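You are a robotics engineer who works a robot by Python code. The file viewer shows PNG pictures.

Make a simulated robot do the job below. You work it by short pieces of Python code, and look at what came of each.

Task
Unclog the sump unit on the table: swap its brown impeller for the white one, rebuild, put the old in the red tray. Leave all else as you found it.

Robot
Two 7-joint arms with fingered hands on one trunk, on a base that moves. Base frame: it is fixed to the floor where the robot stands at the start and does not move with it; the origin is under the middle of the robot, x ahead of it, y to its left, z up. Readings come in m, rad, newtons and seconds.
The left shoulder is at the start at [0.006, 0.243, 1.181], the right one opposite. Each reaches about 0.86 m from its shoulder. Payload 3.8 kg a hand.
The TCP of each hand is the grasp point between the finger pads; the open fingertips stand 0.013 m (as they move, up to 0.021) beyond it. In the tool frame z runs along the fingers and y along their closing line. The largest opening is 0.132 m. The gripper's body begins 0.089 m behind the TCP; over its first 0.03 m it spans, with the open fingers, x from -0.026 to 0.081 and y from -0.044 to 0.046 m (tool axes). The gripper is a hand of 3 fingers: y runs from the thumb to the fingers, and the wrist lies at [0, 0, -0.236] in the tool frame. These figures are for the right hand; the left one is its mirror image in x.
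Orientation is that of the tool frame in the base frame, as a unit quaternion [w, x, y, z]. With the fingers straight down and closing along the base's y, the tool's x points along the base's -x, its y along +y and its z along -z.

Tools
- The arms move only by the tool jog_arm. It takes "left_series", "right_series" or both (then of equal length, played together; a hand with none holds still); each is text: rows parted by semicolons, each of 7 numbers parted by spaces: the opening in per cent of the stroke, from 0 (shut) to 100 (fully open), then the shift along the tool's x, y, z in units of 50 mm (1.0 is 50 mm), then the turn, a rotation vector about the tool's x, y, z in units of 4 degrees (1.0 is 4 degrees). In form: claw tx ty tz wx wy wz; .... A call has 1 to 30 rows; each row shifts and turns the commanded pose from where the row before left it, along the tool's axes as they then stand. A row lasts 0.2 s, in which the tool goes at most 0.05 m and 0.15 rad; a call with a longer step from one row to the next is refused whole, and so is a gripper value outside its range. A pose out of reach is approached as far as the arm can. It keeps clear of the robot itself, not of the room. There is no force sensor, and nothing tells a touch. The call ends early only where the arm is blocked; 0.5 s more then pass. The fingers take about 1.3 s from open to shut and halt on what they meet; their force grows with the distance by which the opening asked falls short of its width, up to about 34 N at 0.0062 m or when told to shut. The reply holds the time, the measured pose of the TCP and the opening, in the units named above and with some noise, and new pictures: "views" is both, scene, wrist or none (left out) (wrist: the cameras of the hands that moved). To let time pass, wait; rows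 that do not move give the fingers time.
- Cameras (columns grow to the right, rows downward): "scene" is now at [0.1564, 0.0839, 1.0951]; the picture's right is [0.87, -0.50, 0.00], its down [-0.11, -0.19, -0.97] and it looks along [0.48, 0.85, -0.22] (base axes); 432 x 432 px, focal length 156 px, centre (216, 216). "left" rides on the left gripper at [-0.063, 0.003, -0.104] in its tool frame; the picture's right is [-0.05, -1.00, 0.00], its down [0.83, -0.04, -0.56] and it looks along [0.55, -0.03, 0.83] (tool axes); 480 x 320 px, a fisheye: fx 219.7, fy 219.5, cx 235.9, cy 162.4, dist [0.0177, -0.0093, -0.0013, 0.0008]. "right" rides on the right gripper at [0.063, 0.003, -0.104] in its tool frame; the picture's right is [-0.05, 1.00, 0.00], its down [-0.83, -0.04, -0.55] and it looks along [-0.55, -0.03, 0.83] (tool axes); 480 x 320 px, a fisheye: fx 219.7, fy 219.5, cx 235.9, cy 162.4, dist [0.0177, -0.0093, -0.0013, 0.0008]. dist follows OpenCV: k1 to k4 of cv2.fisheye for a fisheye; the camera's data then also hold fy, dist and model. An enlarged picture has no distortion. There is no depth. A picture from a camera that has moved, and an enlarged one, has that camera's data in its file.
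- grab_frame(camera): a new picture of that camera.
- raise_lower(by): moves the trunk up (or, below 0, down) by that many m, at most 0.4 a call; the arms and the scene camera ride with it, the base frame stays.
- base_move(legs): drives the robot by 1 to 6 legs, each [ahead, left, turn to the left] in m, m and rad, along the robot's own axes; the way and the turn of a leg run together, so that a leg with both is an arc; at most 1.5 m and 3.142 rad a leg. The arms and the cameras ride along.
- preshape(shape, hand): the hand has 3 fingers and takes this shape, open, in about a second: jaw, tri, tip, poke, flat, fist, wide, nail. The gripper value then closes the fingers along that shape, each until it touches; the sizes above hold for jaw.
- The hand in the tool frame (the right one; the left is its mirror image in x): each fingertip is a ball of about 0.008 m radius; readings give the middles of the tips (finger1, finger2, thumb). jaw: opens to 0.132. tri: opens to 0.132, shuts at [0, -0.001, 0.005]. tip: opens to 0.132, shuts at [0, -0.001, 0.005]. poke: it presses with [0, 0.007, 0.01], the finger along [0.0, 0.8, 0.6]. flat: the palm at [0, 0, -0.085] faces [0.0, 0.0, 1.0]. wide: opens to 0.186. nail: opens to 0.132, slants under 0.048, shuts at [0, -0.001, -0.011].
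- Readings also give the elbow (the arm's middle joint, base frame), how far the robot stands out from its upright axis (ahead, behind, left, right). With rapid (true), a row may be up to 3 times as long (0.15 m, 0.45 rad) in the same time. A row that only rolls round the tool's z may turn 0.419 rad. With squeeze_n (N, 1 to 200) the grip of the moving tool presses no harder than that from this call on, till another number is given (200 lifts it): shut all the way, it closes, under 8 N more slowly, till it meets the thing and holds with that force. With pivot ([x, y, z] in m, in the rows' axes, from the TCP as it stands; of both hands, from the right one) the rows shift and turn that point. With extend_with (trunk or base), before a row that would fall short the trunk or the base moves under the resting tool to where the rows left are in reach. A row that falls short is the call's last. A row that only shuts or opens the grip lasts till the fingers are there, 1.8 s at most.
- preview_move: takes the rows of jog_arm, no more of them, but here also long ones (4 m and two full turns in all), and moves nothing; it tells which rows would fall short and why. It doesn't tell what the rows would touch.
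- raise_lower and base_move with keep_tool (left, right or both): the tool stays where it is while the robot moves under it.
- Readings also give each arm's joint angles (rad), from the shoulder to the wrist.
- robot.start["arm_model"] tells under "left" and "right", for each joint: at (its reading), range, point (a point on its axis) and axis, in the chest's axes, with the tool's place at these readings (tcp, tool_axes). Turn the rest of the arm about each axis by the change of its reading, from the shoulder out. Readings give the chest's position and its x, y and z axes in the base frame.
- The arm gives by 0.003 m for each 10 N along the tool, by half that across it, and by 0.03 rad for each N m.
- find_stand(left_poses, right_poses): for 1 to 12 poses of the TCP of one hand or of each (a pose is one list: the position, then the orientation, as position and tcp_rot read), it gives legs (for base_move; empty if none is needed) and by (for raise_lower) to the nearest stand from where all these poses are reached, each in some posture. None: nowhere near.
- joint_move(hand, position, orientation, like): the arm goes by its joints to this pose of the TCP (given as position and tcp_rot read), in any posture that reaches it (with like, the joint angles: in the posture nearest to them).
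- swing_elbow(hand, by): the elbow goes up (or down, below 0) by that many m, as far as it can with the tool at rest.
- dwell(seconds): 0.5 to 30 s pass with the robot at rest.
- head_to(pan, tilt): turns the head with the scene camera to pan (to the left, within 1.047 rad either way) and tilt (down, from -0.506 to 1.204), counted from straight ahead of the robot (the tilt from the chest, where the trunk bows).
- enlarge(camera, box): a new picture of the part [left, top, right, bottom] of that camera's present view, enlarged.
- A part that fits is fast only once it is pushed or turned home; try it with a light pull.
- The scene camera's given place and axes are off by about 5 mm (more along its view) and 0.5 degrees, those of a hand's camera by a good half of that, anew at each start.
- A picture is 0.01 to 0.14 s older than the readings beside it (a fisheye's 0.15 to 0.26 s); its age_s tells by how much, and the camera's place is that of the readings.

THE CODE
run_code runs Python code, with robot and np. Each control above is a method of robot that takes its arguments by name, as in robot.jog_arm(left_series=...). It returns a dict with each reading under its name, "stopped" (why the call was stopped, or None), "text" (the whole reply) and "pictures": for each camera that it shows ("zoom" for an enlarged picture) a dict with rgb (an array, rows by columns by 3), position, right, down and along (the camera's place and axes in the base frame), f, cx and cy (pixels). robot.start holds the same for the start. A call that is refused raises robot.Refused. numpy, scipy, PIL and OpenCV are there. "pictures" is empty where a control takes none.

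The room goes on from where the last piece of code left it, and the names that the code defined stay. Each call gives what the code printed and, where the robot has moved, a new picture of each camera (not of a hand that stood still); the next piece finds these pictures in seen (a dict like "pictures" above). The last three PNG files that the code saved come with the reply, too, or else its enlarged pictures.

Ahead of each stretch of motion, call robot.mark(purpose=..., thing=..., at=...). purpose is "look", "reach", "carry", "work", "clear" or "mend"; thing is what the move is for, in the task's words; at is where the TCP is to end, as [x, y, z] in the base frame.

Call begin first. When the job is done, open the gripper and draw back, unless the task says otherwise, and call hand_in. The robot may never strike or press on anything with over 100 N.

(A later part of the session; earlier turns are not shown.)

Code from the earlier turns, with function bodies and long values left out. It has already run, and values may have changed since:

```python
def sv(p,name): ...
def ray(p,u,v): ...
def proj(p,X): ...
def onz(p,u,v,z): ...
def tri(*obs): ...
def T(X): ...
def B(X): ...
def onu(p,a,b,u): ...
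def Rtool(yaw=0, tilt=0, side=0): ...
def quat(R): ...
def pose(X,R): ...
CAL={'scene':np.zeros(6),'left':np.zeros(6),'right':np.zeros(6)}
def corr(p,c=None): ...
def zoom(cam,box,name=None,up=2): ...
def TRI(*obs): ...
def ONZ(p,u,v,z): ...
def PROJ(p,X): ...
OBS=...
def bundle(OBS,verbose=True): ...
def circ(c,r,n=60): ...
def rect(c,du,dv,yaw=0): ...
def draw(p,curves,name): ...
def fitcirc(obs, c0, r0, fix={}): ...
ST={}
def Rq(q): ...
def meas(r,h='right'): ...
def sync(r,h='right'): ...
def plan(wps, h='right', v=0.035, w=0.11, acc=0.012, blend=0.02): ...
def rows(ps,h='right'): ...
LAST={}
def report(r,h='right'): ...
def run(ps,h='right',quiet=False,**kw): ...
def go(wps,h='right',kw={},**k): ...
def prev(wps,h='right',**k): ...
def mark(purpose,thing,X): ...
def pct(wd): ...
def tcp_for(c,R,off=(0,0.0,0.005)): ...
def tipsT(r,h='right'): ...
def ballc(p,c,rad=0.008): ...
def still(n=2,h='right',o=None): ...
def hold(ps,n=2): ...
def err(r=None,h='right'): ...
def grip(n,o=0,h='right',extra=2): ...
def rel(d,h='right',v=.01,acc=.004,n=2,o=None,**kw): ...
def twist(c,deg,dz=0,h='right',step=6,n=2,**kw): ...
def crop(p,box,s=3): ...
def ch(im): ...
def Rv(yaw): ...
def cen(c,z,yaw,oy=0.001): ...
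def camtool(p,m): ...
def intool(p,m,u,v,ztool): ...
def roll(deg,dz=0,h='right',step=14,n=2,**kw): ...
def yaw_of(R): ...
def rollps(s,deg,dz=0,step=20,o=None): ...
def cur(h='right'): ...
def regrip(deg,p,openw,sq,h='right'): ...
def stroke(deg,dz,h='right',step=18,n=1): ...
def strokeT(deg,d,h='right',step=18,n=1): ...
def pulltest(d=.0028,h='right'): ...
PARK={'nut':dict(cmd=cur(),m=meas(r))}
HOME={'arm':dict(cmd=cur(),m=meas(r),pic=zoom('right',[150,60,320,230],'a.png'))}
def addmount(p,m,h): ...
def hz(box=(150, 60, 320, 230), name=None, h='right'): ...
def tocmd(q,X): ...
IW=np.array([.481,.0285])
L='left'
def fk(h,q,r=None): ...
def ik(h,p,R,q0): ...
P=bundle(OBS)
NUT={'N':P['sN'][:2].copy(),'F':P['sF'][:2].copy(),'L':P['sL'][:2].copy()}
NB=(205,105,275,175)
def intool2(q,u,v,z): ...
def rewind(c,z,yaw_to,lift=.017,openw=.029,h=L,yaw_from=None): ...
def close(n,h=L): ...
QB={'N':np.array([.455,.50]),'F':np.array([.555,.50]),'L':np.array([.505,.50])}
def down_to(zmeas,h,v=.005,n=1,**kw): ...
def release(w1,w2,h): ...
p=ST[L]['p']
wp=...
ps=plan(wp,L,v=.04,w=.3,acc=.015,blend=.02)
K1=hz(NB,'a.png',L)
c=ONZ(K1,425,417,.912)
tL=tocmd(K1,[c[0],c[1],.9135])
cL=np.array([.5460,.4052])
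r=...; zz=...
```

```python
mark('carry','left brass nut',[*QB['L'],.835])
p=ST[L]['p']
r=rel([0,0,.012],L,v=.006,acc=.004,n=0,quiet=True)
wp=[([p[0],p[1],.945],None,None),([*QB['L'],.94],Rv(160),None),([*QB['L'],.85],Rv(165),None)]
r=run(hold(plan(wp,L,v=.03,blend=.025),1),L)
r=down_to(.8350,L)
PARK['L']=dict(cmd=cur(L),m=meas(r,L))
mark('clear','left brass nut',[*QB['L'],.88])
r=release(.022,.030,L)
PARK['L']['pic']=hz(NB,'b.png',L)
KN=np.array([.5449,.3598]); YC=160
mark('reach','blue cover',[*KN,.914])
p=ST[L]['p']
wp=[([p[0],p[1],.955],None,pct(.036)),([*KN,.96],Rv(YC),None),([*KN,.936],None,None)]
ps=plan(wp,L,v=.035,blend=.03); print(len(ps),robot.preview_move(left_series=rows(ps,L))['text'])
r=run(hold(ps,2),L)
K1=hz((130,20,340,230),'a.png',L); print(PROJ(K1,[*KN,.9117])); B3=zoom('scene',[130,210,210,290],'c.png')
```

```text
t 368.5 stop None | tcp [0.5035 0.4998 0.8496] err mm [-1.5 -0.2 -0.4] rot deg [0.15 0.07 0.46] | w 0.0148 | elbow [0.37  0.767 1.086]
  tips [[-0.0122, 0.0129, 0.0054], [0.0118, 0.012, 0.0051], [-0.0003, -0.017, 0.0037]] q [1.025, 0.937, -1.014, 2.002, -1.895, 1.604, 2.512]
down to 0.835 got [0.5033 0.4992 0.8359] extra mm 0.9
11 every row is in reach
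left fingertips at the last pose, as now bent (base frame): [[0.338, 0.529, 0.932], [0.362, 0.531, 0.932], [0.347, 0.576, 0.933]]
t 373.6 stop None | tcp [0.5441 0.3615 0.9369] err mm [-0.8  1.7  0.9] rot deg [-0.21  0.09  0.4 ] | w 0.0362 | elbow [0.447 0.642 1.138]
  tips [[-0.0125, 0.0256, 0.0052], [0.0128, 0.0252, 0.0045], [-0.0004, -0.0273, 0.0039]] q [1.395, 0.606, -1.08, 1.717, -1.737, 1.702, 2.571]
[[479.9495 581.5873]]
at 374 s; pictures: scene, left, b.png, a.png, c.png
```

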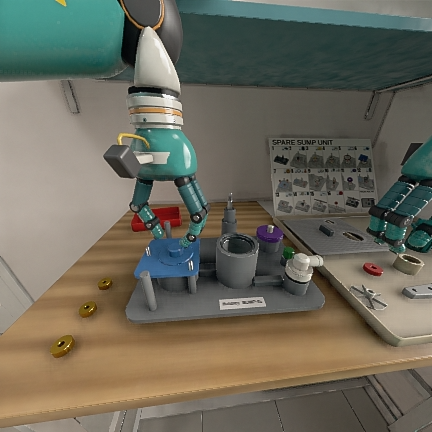

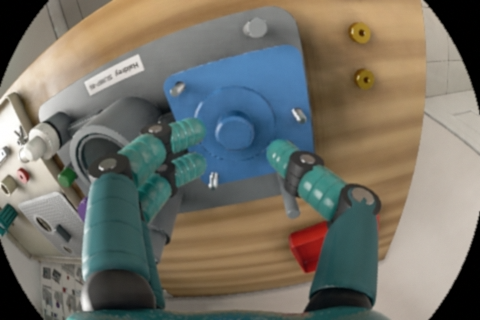

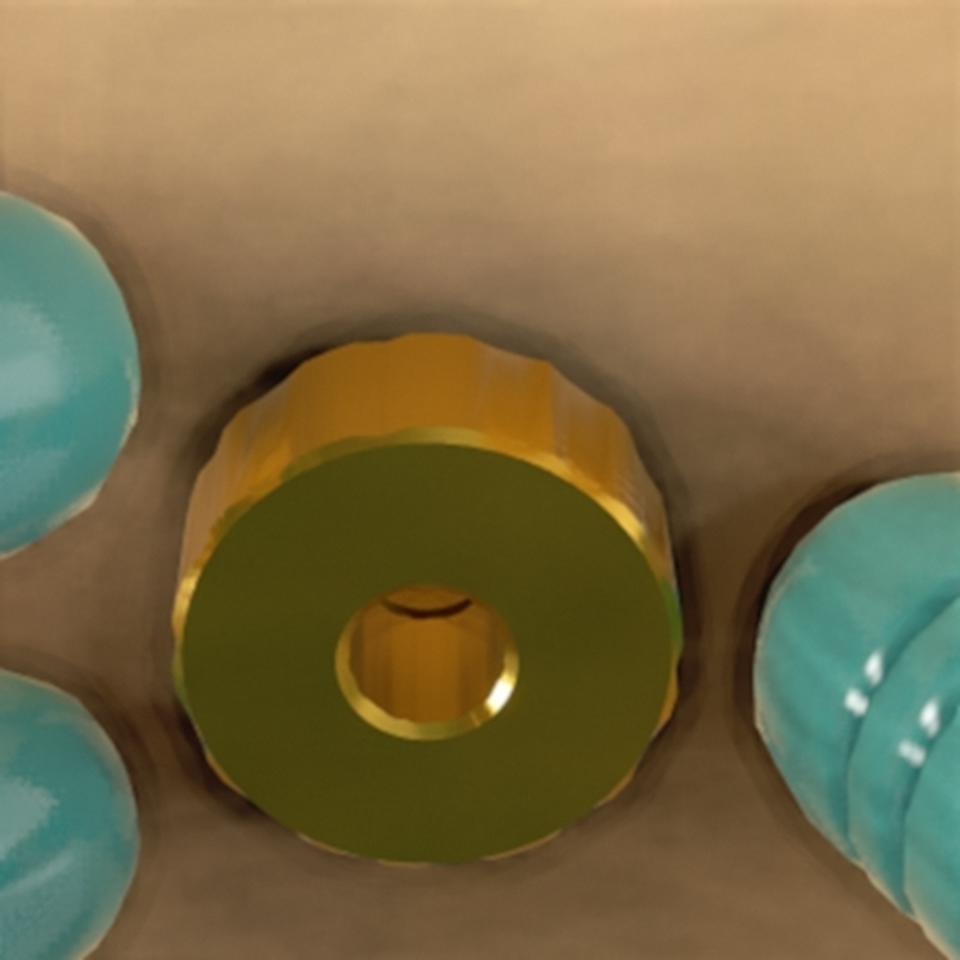

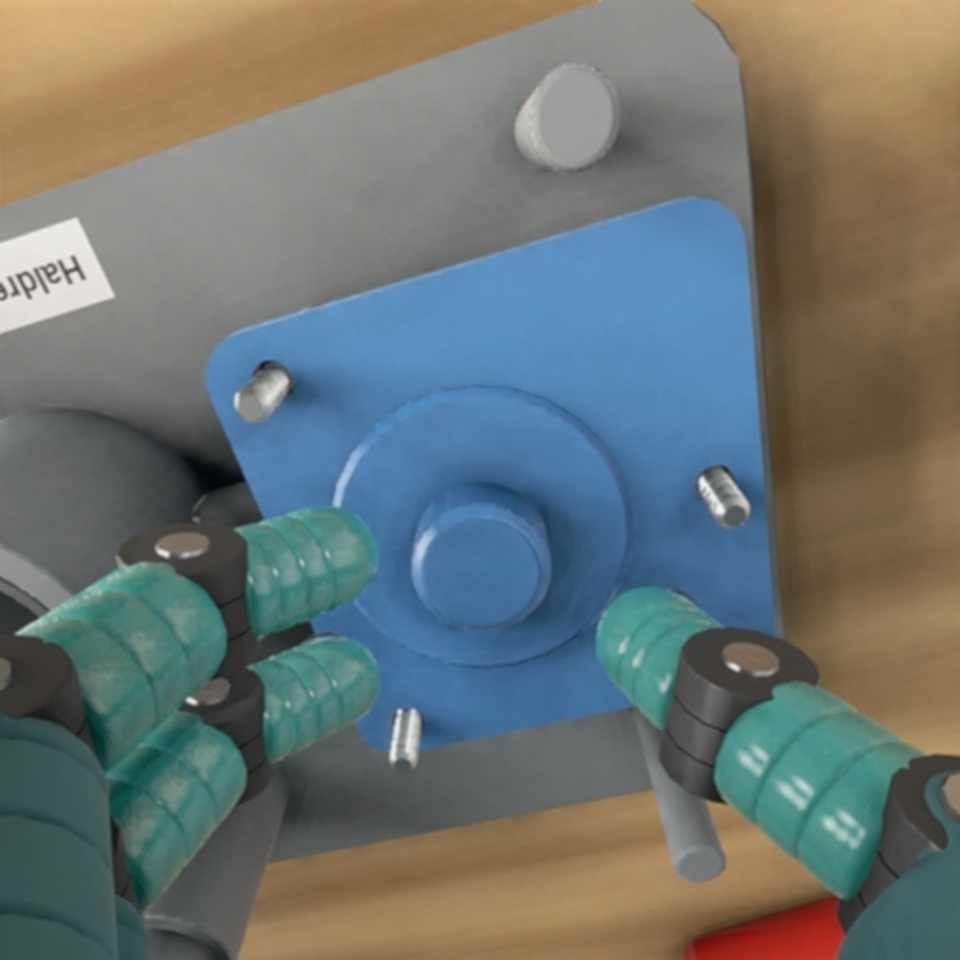

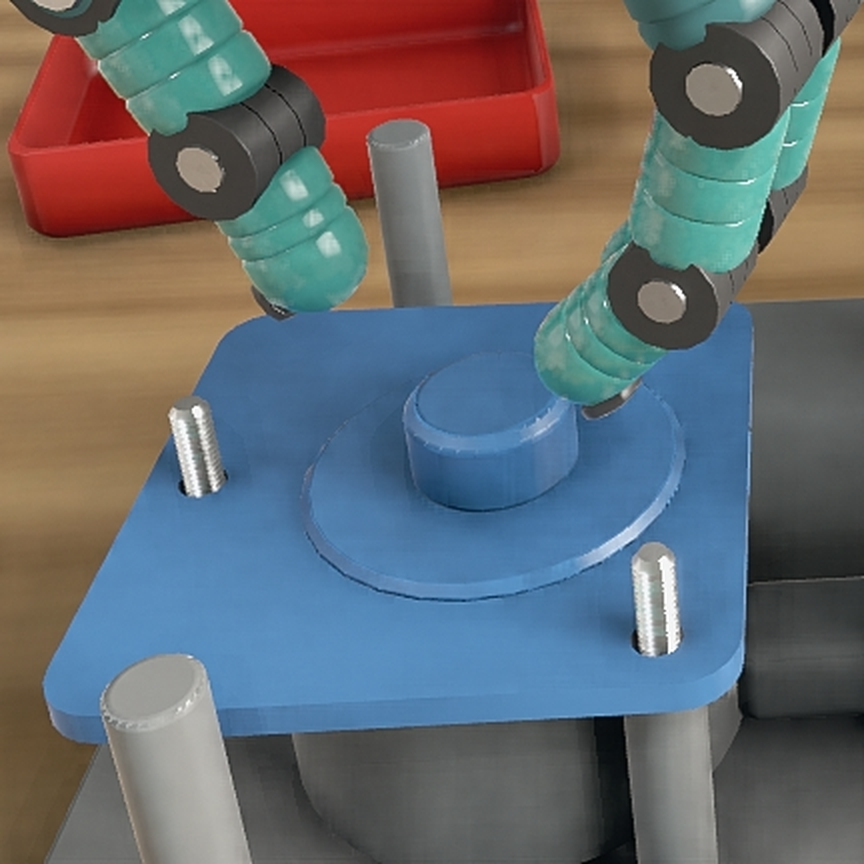

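```python
OBS['sN']+=[(K1,249,406),(B3,652,551)];OBS['sL']+=[(K1,734,515),(B3,188,403)];OBS['sF']+=[(K1,402,763)];OBS['postN']+=[(K1,575,115),(B3,155,688)]
HOME['cover_above']=K1
c=ONZ(K1,481,573,.9117); tC=tocmd(K1,tcp_for([c[0],c[1],.9080],Rv(YC),(0,.001,.005))); print(c,tC)
r=run(hold(plan([(tC,None,pct(.033))],L,v=.01,acc=.005),1),L)
r=close(14); report(r,L)
CB=(130,20,340,230)
HOME['cover']=dict(cmd=cur(L),m=meas(r,L),pic=hz(CB,'a.png',L))
mark('carry','blue cover',[.66,.52,.84])
r=rel([0,0,.006],L,v=.003,acc=.003,n=1)
hz(CB,'b.png',L); B3=zoom('scene',[130,210,210,290],'c.png')
```

```text
[0.5433 0.3605 0.9117] [0.5444 0.3597 0.9121]
t 375.0 stop None | tcp [0.5449 0.3601 0.9134] err mm [0.4 0.4 1.3] rot deg [-0.32  0.13  0.4 ] | w 0.0354 | elbow [0.445 0.643 1.127]
  tips [[-0.0126, 0.0249, 0.0047], [0.0128, 0.0252, 0.0045], [-0.0002, -0.0259, 0.0042]] q [1.361, 0.593, -1.107, 1.71, -1.775, 1.669, 2.564]
t 376.1 stop None | tcp [0.5449 0.3601 0.9137] err mm [0.4 0.4 1.6] rot deg [-0.21  0.09  0.4 ] | w 0.0255 | elbow [0.449 0.644 1.125]
  tips [[-0.0123, 0.0162, 0.0049], [0.0122, 0.0156, 0.0048], [-0.0002, -0.0259, 0.0042]] q [1.361, 0.593, -1.107, 1.71, -1.775, 1.669, 2.564]
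t 377.2 stop None | tcp [0.5446 0.36   0.9195] err mm [0.2 0.3 1.4] rot deg [-0.32  0.13  0.51] | w 0.0212 | elbow [0.446 0.643 1.13 ]
  tips [[-0.0122, 0.0126, 0.0039], [0.0117, 0.0143, 0.0045], [0.0004, -0.021, 0.003]] q [1.37, 0.595, -1.101, 1.71, -1.766, 1.676, 2.566]
at 377 s; pictures: scene, left, a.png, b.png, c.png
```

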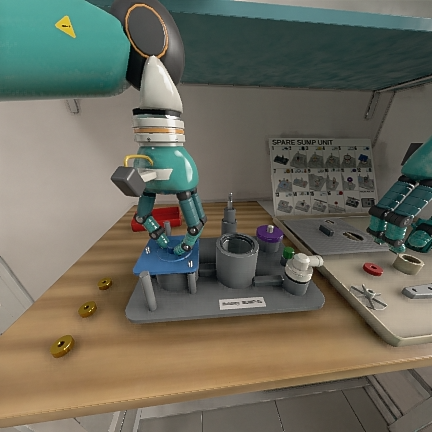

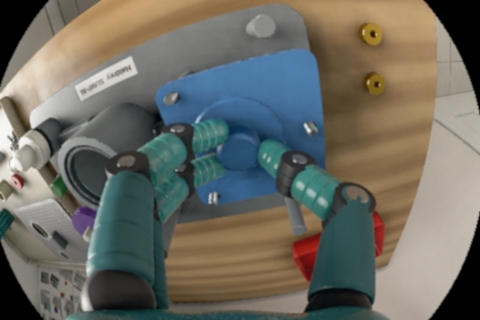

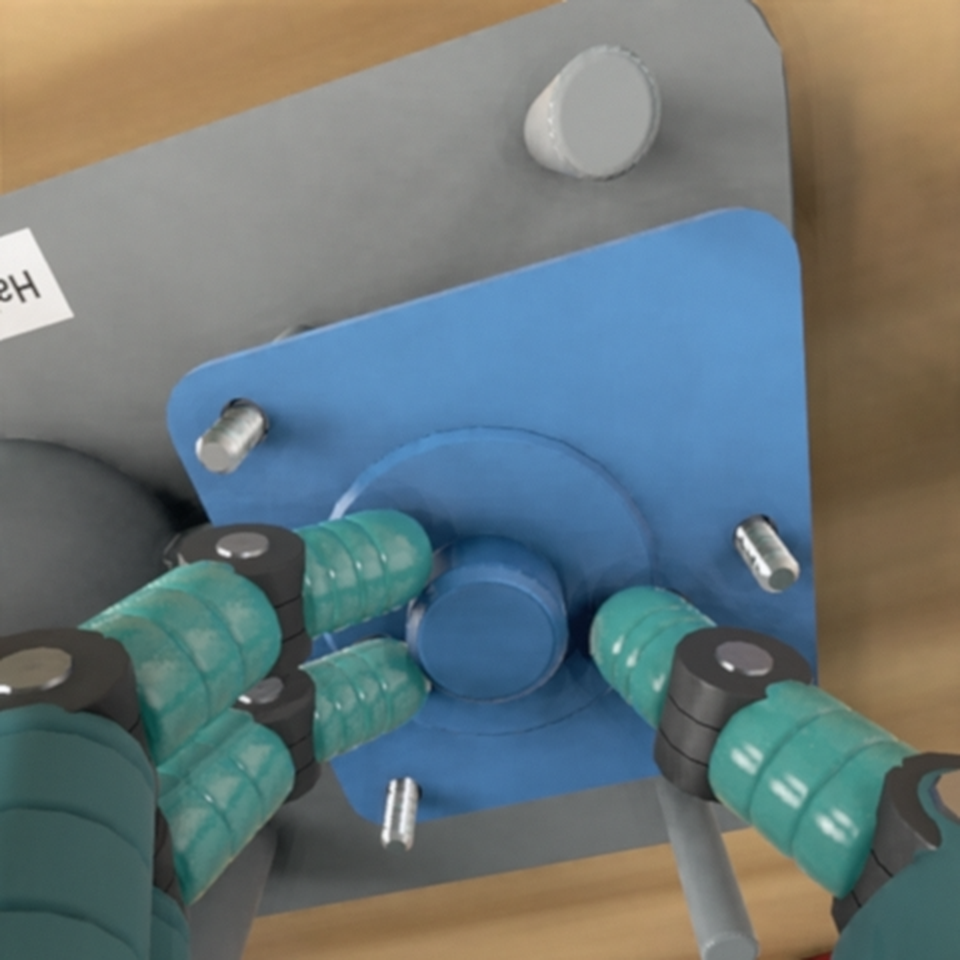

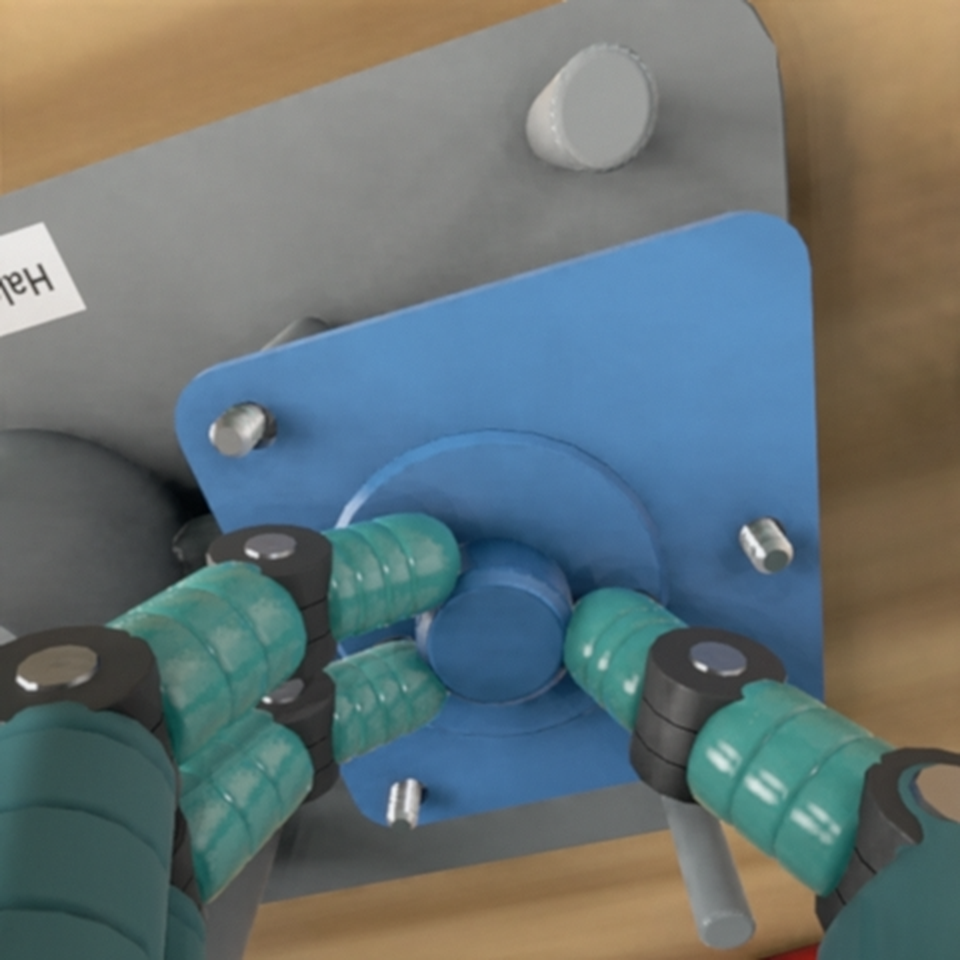

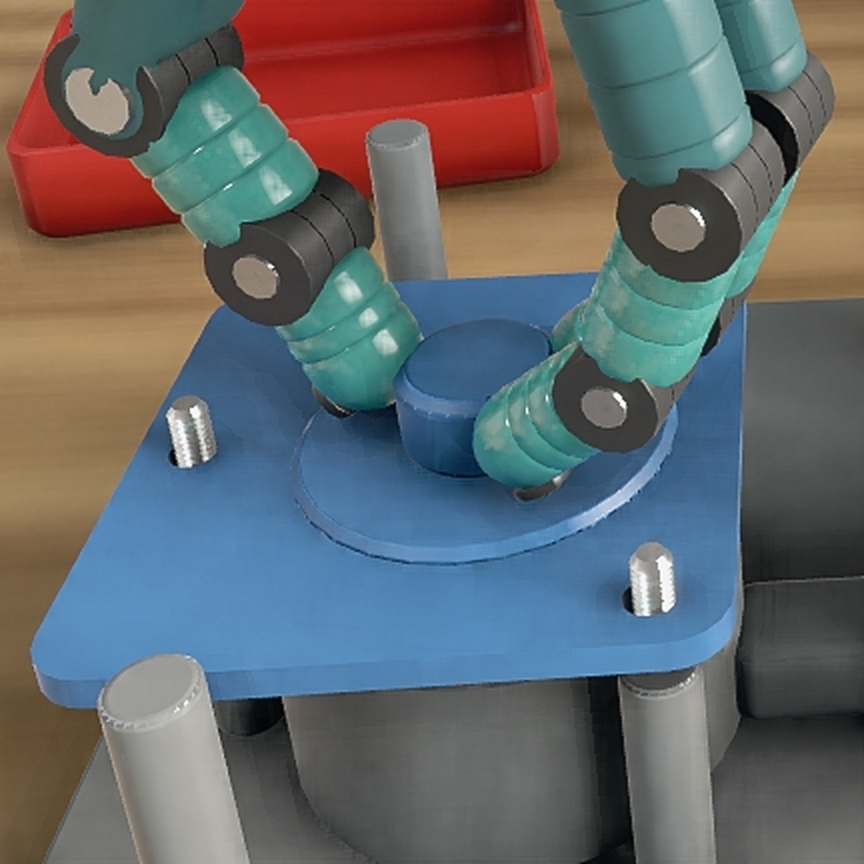

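```python
def close(n,h=L): return run([(ST[h]['p'],ST[h]['R'],0)]*3,h,quiet=True,squeeze_n=n)
HOME['cover6']=dict(cmd=cur(L),m=meas(r,L),pic=hz(CB,None,L))
r=rel([0,-.0005,.012],L,v=.004,acc=.003,n=0)
r=rel([0,0,.028],L,v=.012,acc=.005,n=1)
HOME['cover46']=dict(cmd=cur(L),m=meas(r,L),pic=hz(CB,'a.png',L)); B3=zoom('scene',[120,190,220,290],'c.png')
```

```text
t 378.3 stop None | tcp [0.5449 0.36   0.9302] err mm [0.5 0.9 0.1] rot deg [-0.21  0.09  0.51] | w 0.0211 | elbow [0.452 0.642 1.134]
  tips [[-0.0122, 0.0126, 0.0039], [0.0117, 0.0143, 0.0045], [0.0004, -0.021, 0.003]] q [1.388, 0.599, -1.087, 1.714, -1.747, 1.693, 2.569]
t 379.6 stop None | tcp [0.5448 0.3593 0.9574] err mm [ 0.4  0.1 -0.7] rot deg [-0.21  0.09  0.51] | w 0.0208 | elbow [0.452 0.643 1.149]
  tips [[-0.0122, 0.0126, 0.0039], [0.0117, 0.0143, 0.0045], [0.0004, -0.021, 0.003]] q [1.428, 0.609, -1.056, 1.719, -1.7, 1.733, 2.58]
at 380 s; pictures: scene, left, a.png, c.png
```

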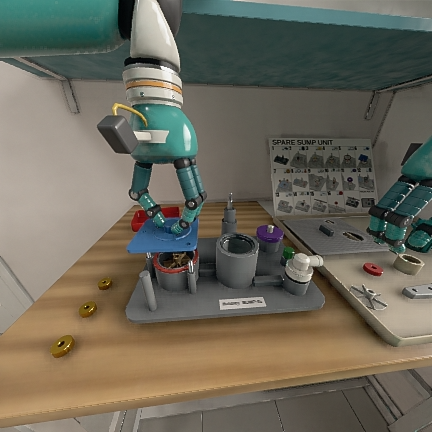

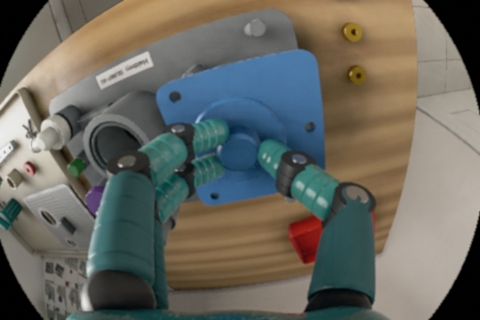

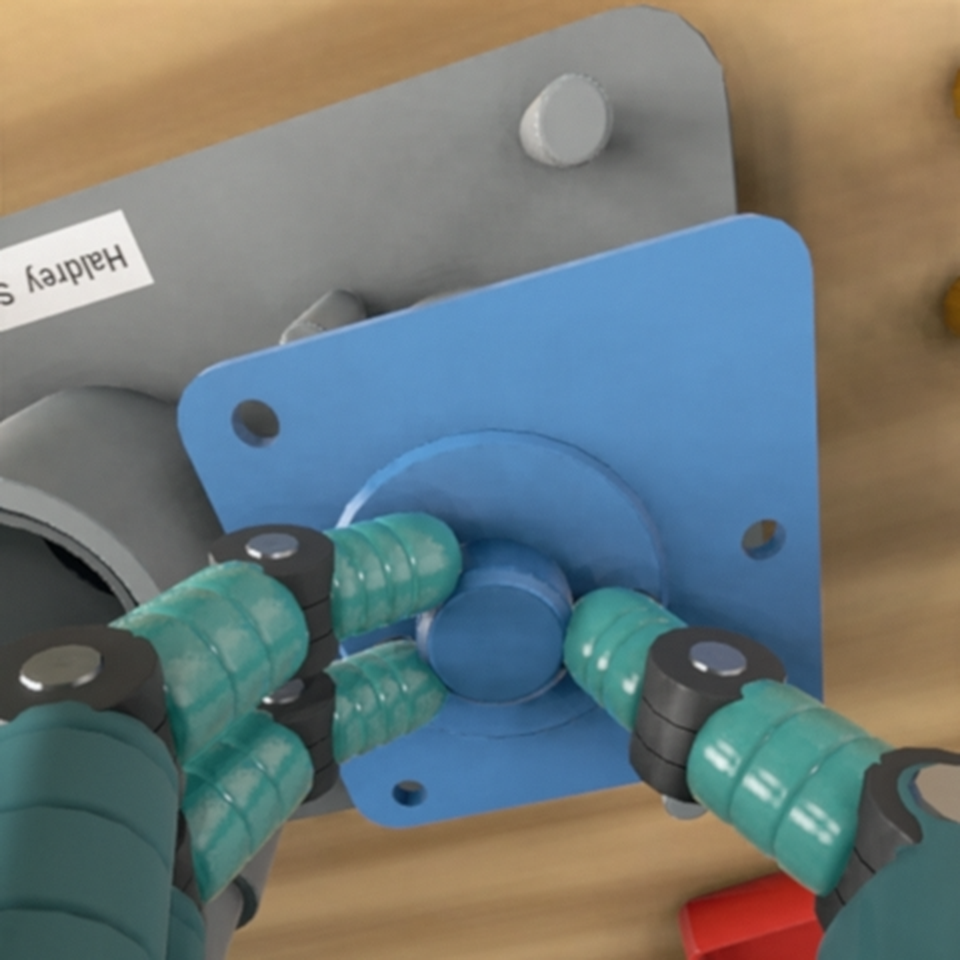

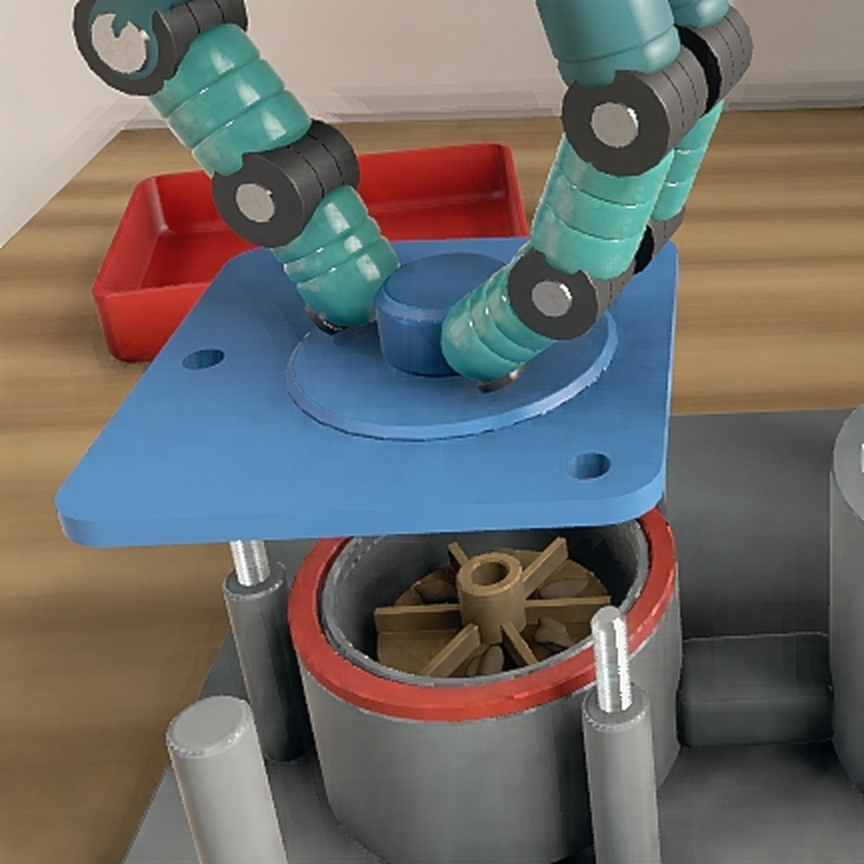

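```python
QC=np.array([.655,.515])
wp=[([.56,.49,.95],None,None),([*QC,.905],None,None),([*QC,.856],None,None)]
ps=plan(wp,L,v=.028,acc=.008,blend=.03); print(len(ps),robot.preview_move(left_series=rows(ps,L))['text'])
r=run(hold(ps,1),L)
hz(CB,'a.png',L); B4=zoom('scene',[70,190,170,290],'b.png'); B5=zoom('scene',[140,228,212,300],'c.png')
```

```text
14 every row is in reach
left fingertips at the last pose, as now bent (base frame): [[0.373, 0.725, 0.853], [0.397, 0.726, 0.852], [0.382, 0.76, 0.854]]
t 382.8 stop None | tcp [0.6527 0.5176 0.8563] err mm [-2.3  2.6  0.3] rot deg [0.3  0.13 0.29] | w 0.0208 | elbow [0.424 0.703 1.116]
  tips [[-0.0112, 0.012, 0.0048], [0.0117, 0.0143, 0.0045], [0.0004, -0.021, 0.003]] q [1.251, 0.764, -1.087, 1.328, -1.806, 1.524, 2.004]
at 383 s; pictures: scene, left, a.png, b.png, c.png
```

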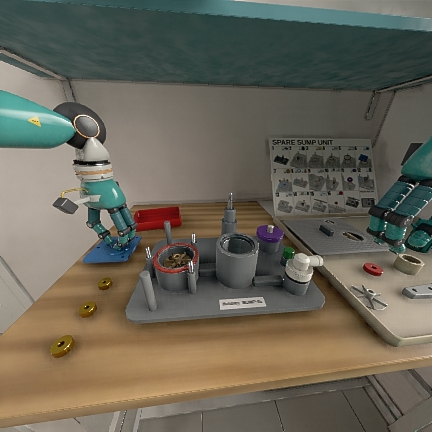

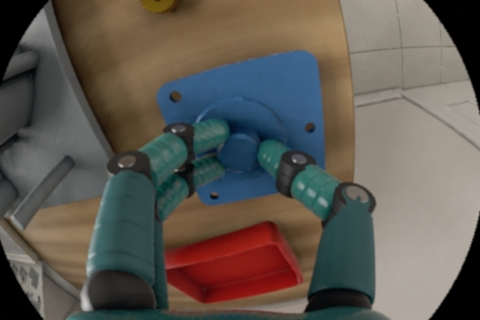

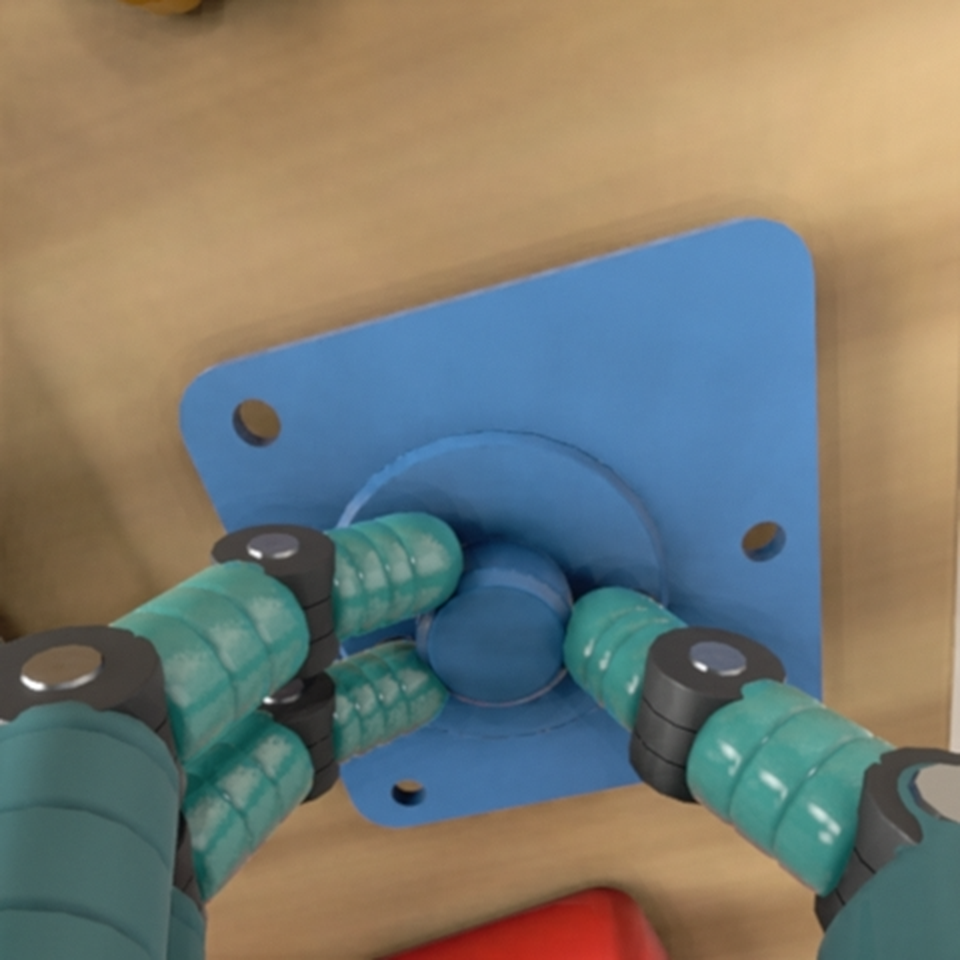

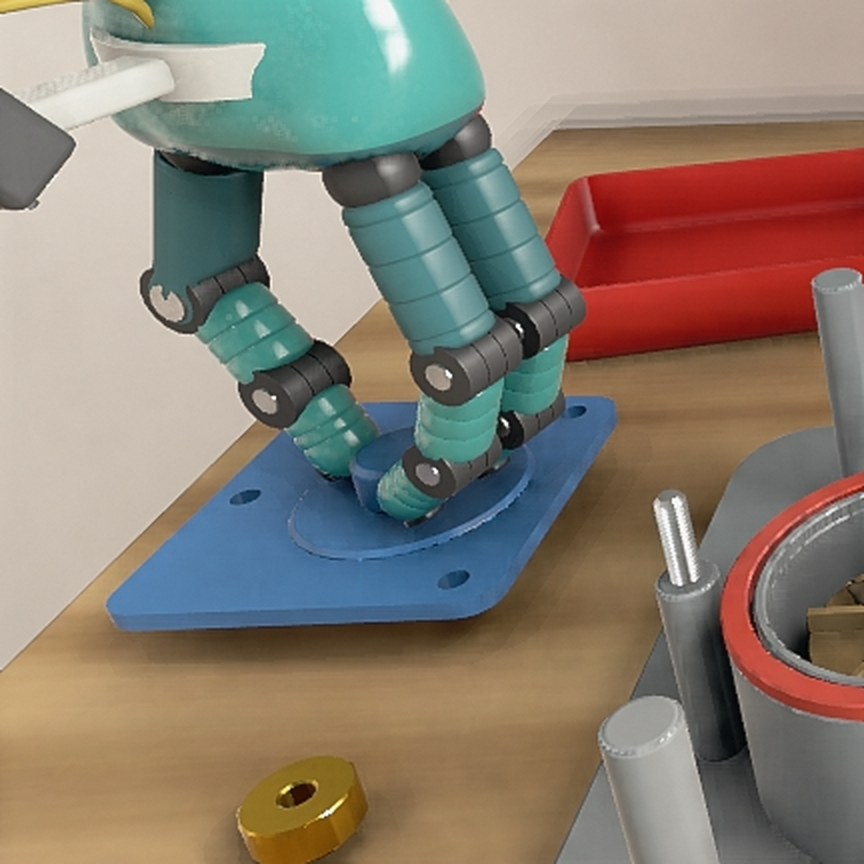

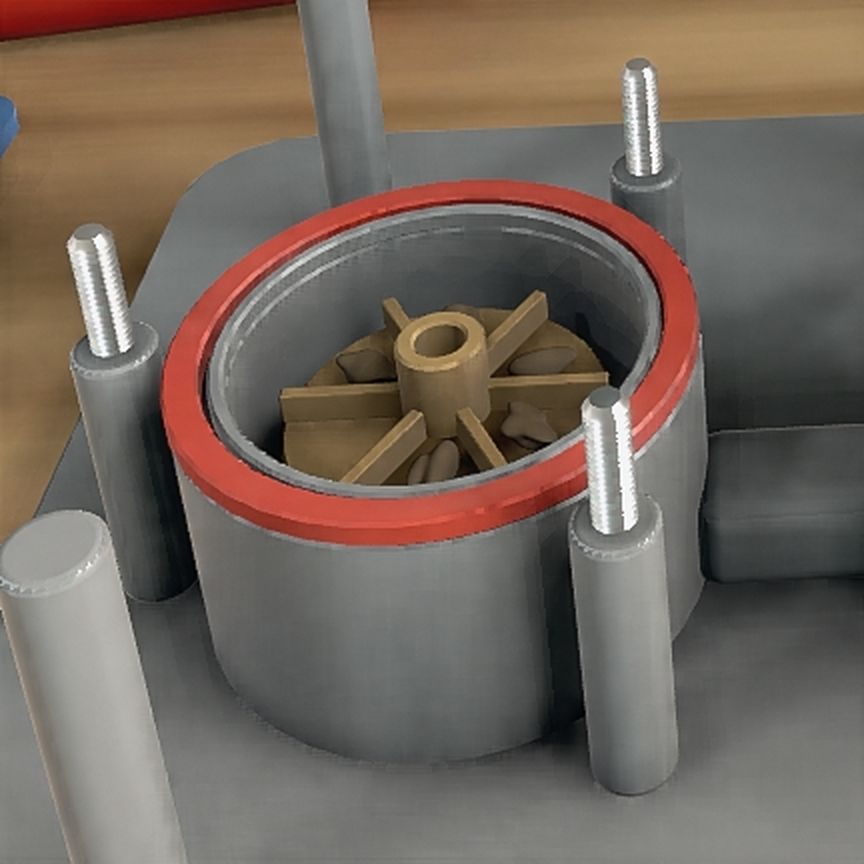

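```python
e0=err(h=L)[2]
for z in (.8445,.8405,.8385):
    p=ST[L]['p'].copy(); p[2]=z-e0
    r=run(hold(plan([(p,None,None)],L,v=.005,acc=.004),1),L)
    if err(r,L)[2]-e0>.0013: break
PARK['cover']=dict(cmd=cur(L),m=meas(r,L)); hz(CB,'b.png',L)
mark('clear','blue cover',[*QC,.88])
r=release(.028,.035,L)
PARK['cover']['pic']=hz(CB,'c.png',L)
mark('reach','brown impeller',[*KN,.89])
p=ST[L]['p']
wp=[([p[0],p[1],.89],None,None),([.61,.47,.955],None,pct(.026)),([*KN,.96],Rv(YC),pct(.022)),([*KN,.935],None,None)]
ps=plan(wp,L,v=.035,blend=.03); print(len(ps),robot.preview_move(left_series=rows(ps,L))['text'])
r=run(hold(ps,2),L)
I1=hz((170,55,310,195),'a.png',L)
```

```text
t 383.6 stop None | tcp [0.6545 0.5166 0.8455] err mm [-0.5  1.6  1.3] rot deg [0.3  0.13 0.29] | w 0.0208 | elbow [0.42  0.7   1.108]
  tips [[-0.0112, 0.012, 0.0048], [0.0117, 0.0143, 0.0045], [0.0004, -0.021, 0.003]] q [1.237, 0.754, -1.094, 1.314, -1.819, 1.503, 1.997]
t 384.3 stop None | tcp [0.654  0.5158 0.8418] err mm [-1.   0.8  1.6] rot deg [0.3  0.13 0.29] | w 0.0208 | elbow [0.424 0.699 1.109]
  tips [[-0.0112, 0.012, 0.0048], [0.0117, 0.0143, 0.0045], [0.0004, -0.021, 0.003]] q [1.232, 0.75, -1.096, 1.307, -1.822, 1.497, 1.993]
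t 384.9 stop None | tcp [0.6539 0.5157 0.8415] err mm [-1.1  0.7  3.3] rot deg [0.15 0.06 0.29] | w 0.0208 | elbow [0.424 0.699 1.109]
  tips [[-0.0112, 0.012, 0.0048], [0.0117, 0.0143, 0.0045], [0.0004, -0.021, 0.003]] q [1.232, 0.749, -1.096, 1.307, -1.822, 1.496, 1.993]
11 every row is in reach
left fingertips at the last pose, as now bent (base frame): [[0.339, 0.52, 0.931], [0.363, 0.522, 0.931], [0.346, 0.581, 0.932]]
t 389.2 stop None | tcp [0.5442 0.3609 0.9352] err mm [-0.7  1.1  0.2] rot deg [-0.15 -0.06  0.29] | w 0.0223 | elbow [0.453 0.643 1.135]
  tips [[-0.0122, 0.0182, 0.0047], [0.0118, 0.019, 0.0056], [0.0004, -0.02, 0.004]] q [1.393, 0.6, -1.079, 1.717, -1.744, 1.705, 2.573]
at 389 s; pictures: scene, left, b.png, c.png, a.png
```

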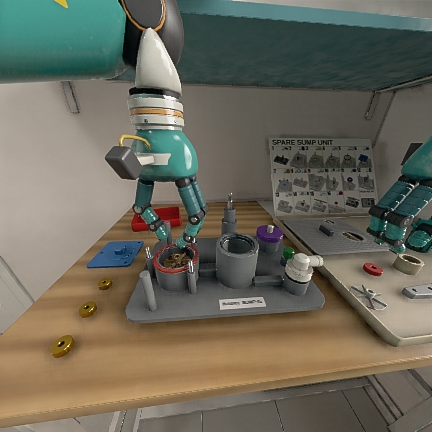

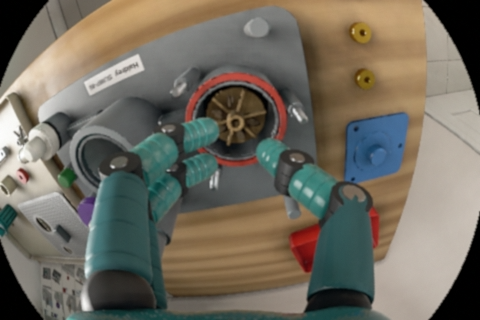

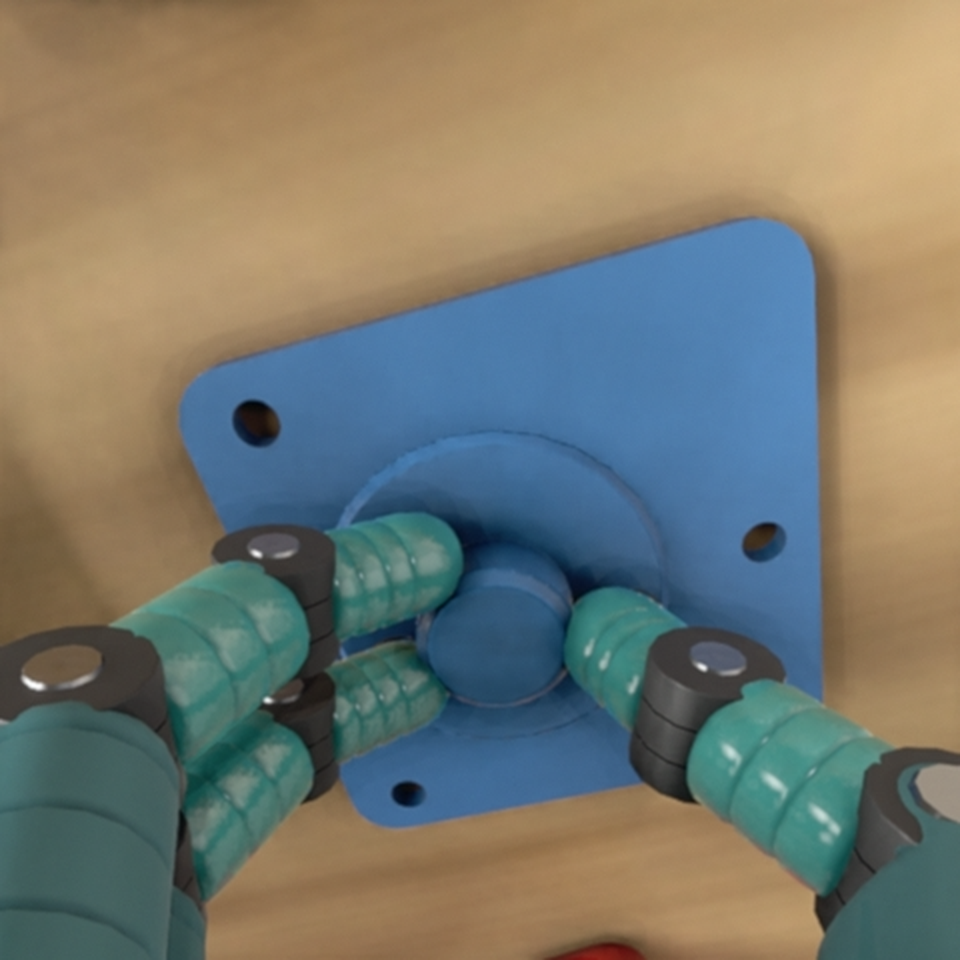

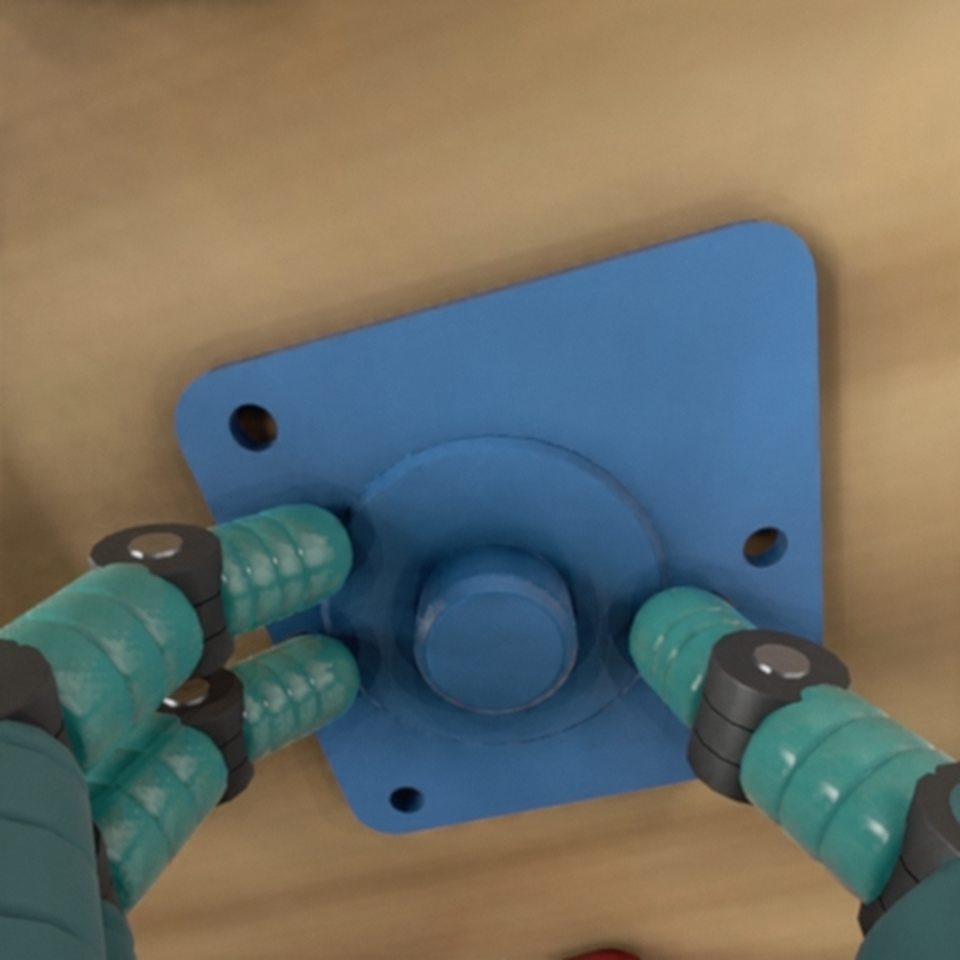

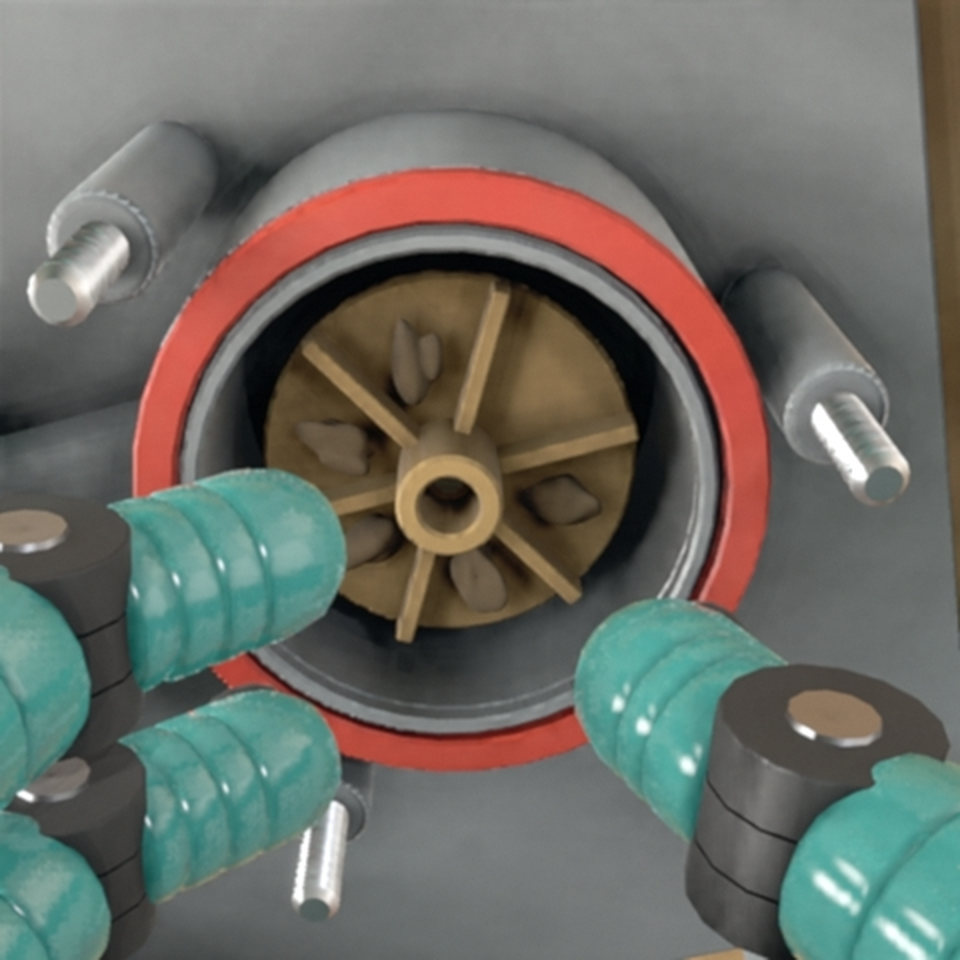

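```python
OBS['sN']+=[(I1,53,300),(B5,605,398)];OBS['sL']+=[(I1,883,485),(B5,90,232)];OBS['sF']+=[(I1,315,908),(B5,639,64)]
OBS['hubB']=[(I1,448,504),(B5,440,341)]
P=bundle(OBS,False); print(CAL,{k:P[k] for k in ('sN','sL','sF','hubB','stud','postN')})
print('hub top',fitcirc([(I1,[(395,505),(502,503),(448,455),(448,555)]),(B5,[(395,347),(485,334),(445,311),(436,371)])],[.545,.36,.887],.007))
print('hub hole',fitcirc([(I1,[(417,505),(480,503),(448,476),(448,535)]),(B5,[(413,345),(467,337),(443,323),(438,358)])],[.545,.36,.887],.004))
print('ring outer top',fitcirc([(I1,[(134,470),(770,480),(450,770),(450,180)]),(B5,[(163,395),(698,300),(480,181),(400,522)])],[.545,.36,.893],.037))
print('lip inner',fitcirc([(I1,[(196,450),(700,480),(450,250),(450,717)]),(B5,[(222,385),(650,305),(480,216),(400,484)])],[.545,.36,.893],.03))
print('disc',fitcirc([(I1,[(264,440),(637,440),(450,272),(450,628)]),(B5,[(285,440),(607,372),(490,308)])],[.545,.36,.873],.024))
print('vane tips',TRI((I1,501,290),(B5,350,478)),TRI((I1,634,432),(B5,282,392)),TRI((I1,576,597),(B5,390,299)),TRI((I1,405,638),(B5,542,292)))
r=LAST['r']; t,Rm=meas(r,L)
S9=zoom('scene',[130,190,210,270],'a.png'); I2=hz((130,60,340,270),'b.png',L)
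```

```text
{'scene': array([-0.0004,  0.0024, -0.0015,  0.0088,  0.0095, -0.0011]), 'left': array([-0.0008,  0.0008, -0.0012,  0.0139, -0.0009, -0.003 ]), 'right': array([ 0.001 ,  0.001 ,  0.0001,  0.0035, -0.0009,  0.0015])} {'sN': array([0.5048, 0.3326, 0.9117]), 'sL': array([0.5457, 0.4057, 0.9119]), 'sF': array([0.5822, 0.331 , 0.9121]), 'hubB': array([0.5437, 0.3599, 0.8904]), 'stud': array([0.6246, 0.2525, 0.978 ]), 'postN': array([0.482 , 0.3915, 0.9155])}
hub top (array([0.5441, 0.3598, 0.8902, 0.0064]), 0.8)
hub hole (array([0.544 , 0.3598, 0.8903, 0.0038]), 0.7)
ring outer top (array([0.5446, 0.36  , 0.8915, 0.0376]), 2.2)
lip inner (array([0.5439, 0.3596, 0.891 , 0.0299]), 2.8)
disc (array([0.5441, 0.3598, 0.8765, 0.0239]), 2.0)
vane tips (array([0.5236, 0.3712, 0.8838]), [0.0012, 0.0012]) (array([0.5444, 0.3833, 0.8824]), [0.0, 0.0]) (array([0.5644, 0.371 , 0.8824]), [0.0004, 0.0004]) (array([0.564 , 0.3475, 0.8821]), [0.0004, 0.0004])
at 389 s; pictures: a.png, b.png
```

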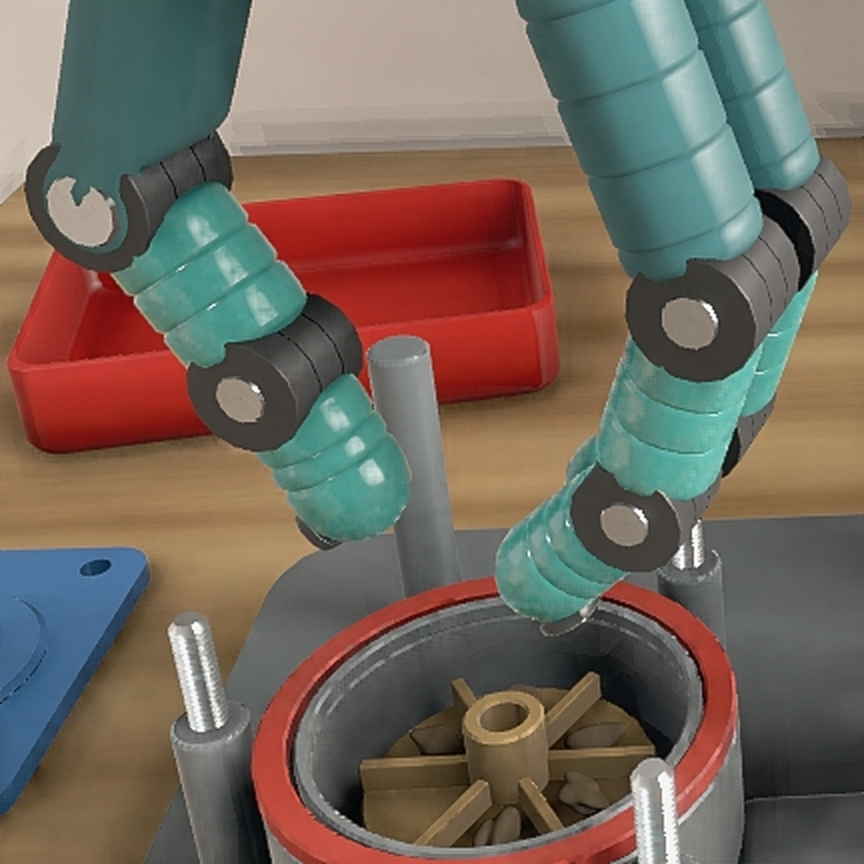

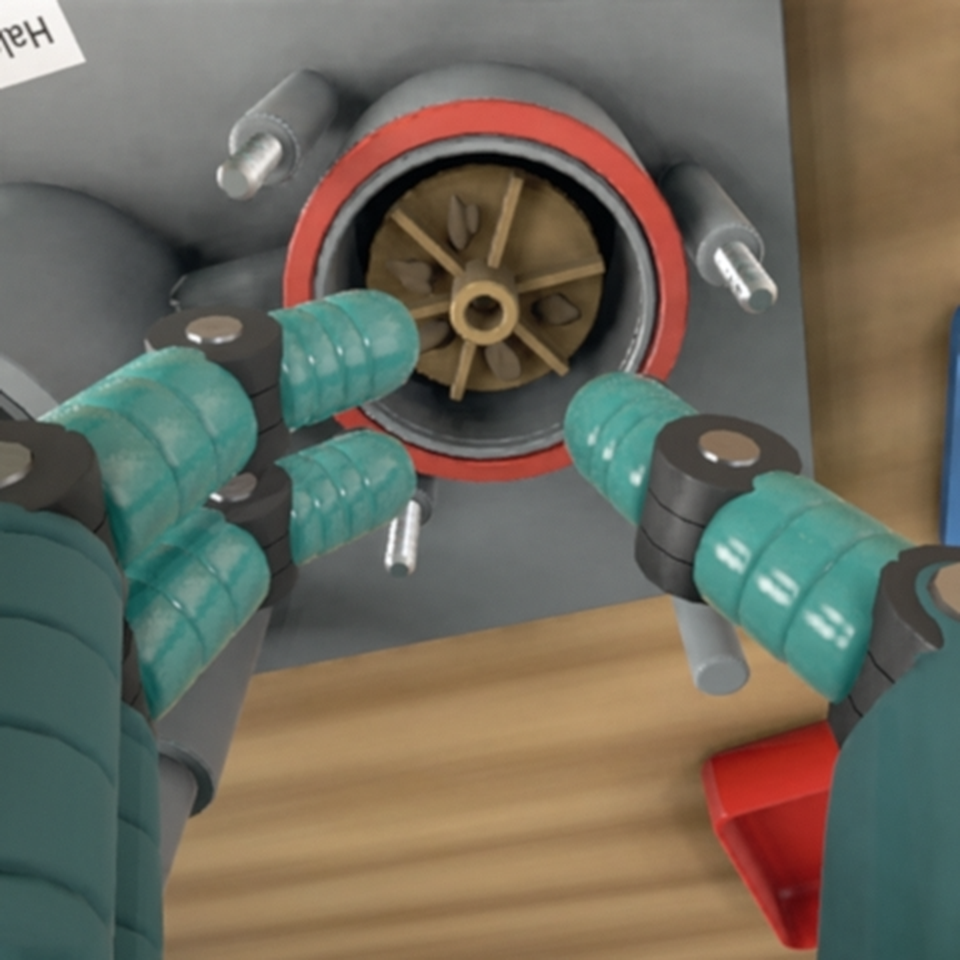

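```python
mark('reach','white impeller',[*IW,.845])
r=robot.preshape(shape='tip',hand='right'); LAST['r']=r; ST['right']['o']=100.; print(r['right_fingertips'],r['right_width'])
r=run(hold(plan([([*IW,.915],None,pct(.06)),([*IW,.895],None,pct(.026))],v=.008,acc=.004),4))
hz((130,20,340,230),'a.png'); zoom('scene',[300,180,432,312],'b.png')
```

```text
[[0.0121, 0.0731, 0.0056], [-0.0122, 0.0728, 0.0061], [0.0002, -0.0729, 0.0048]] 0.1247
t 393.1 stop None | tcp [0.4806 0.0264 0.896 ] err mm [-0.4 -2.1  1. ] rot deg [-0.06  0.25 -0.17] | w 0.0262 | elbow [ 0.305 -0.193  1.233]
  tips [[0.0125, 0.0193, 0.0045], [-0.0119, 0.0198, 0.0052], [0.0004, -0.0204, 0.003]] q [1.384, 1.461, -1.475, 2.154, 1.531, -1.234, -0.565]
at 393 s; pictures: scene, right, a.png, b.png
```

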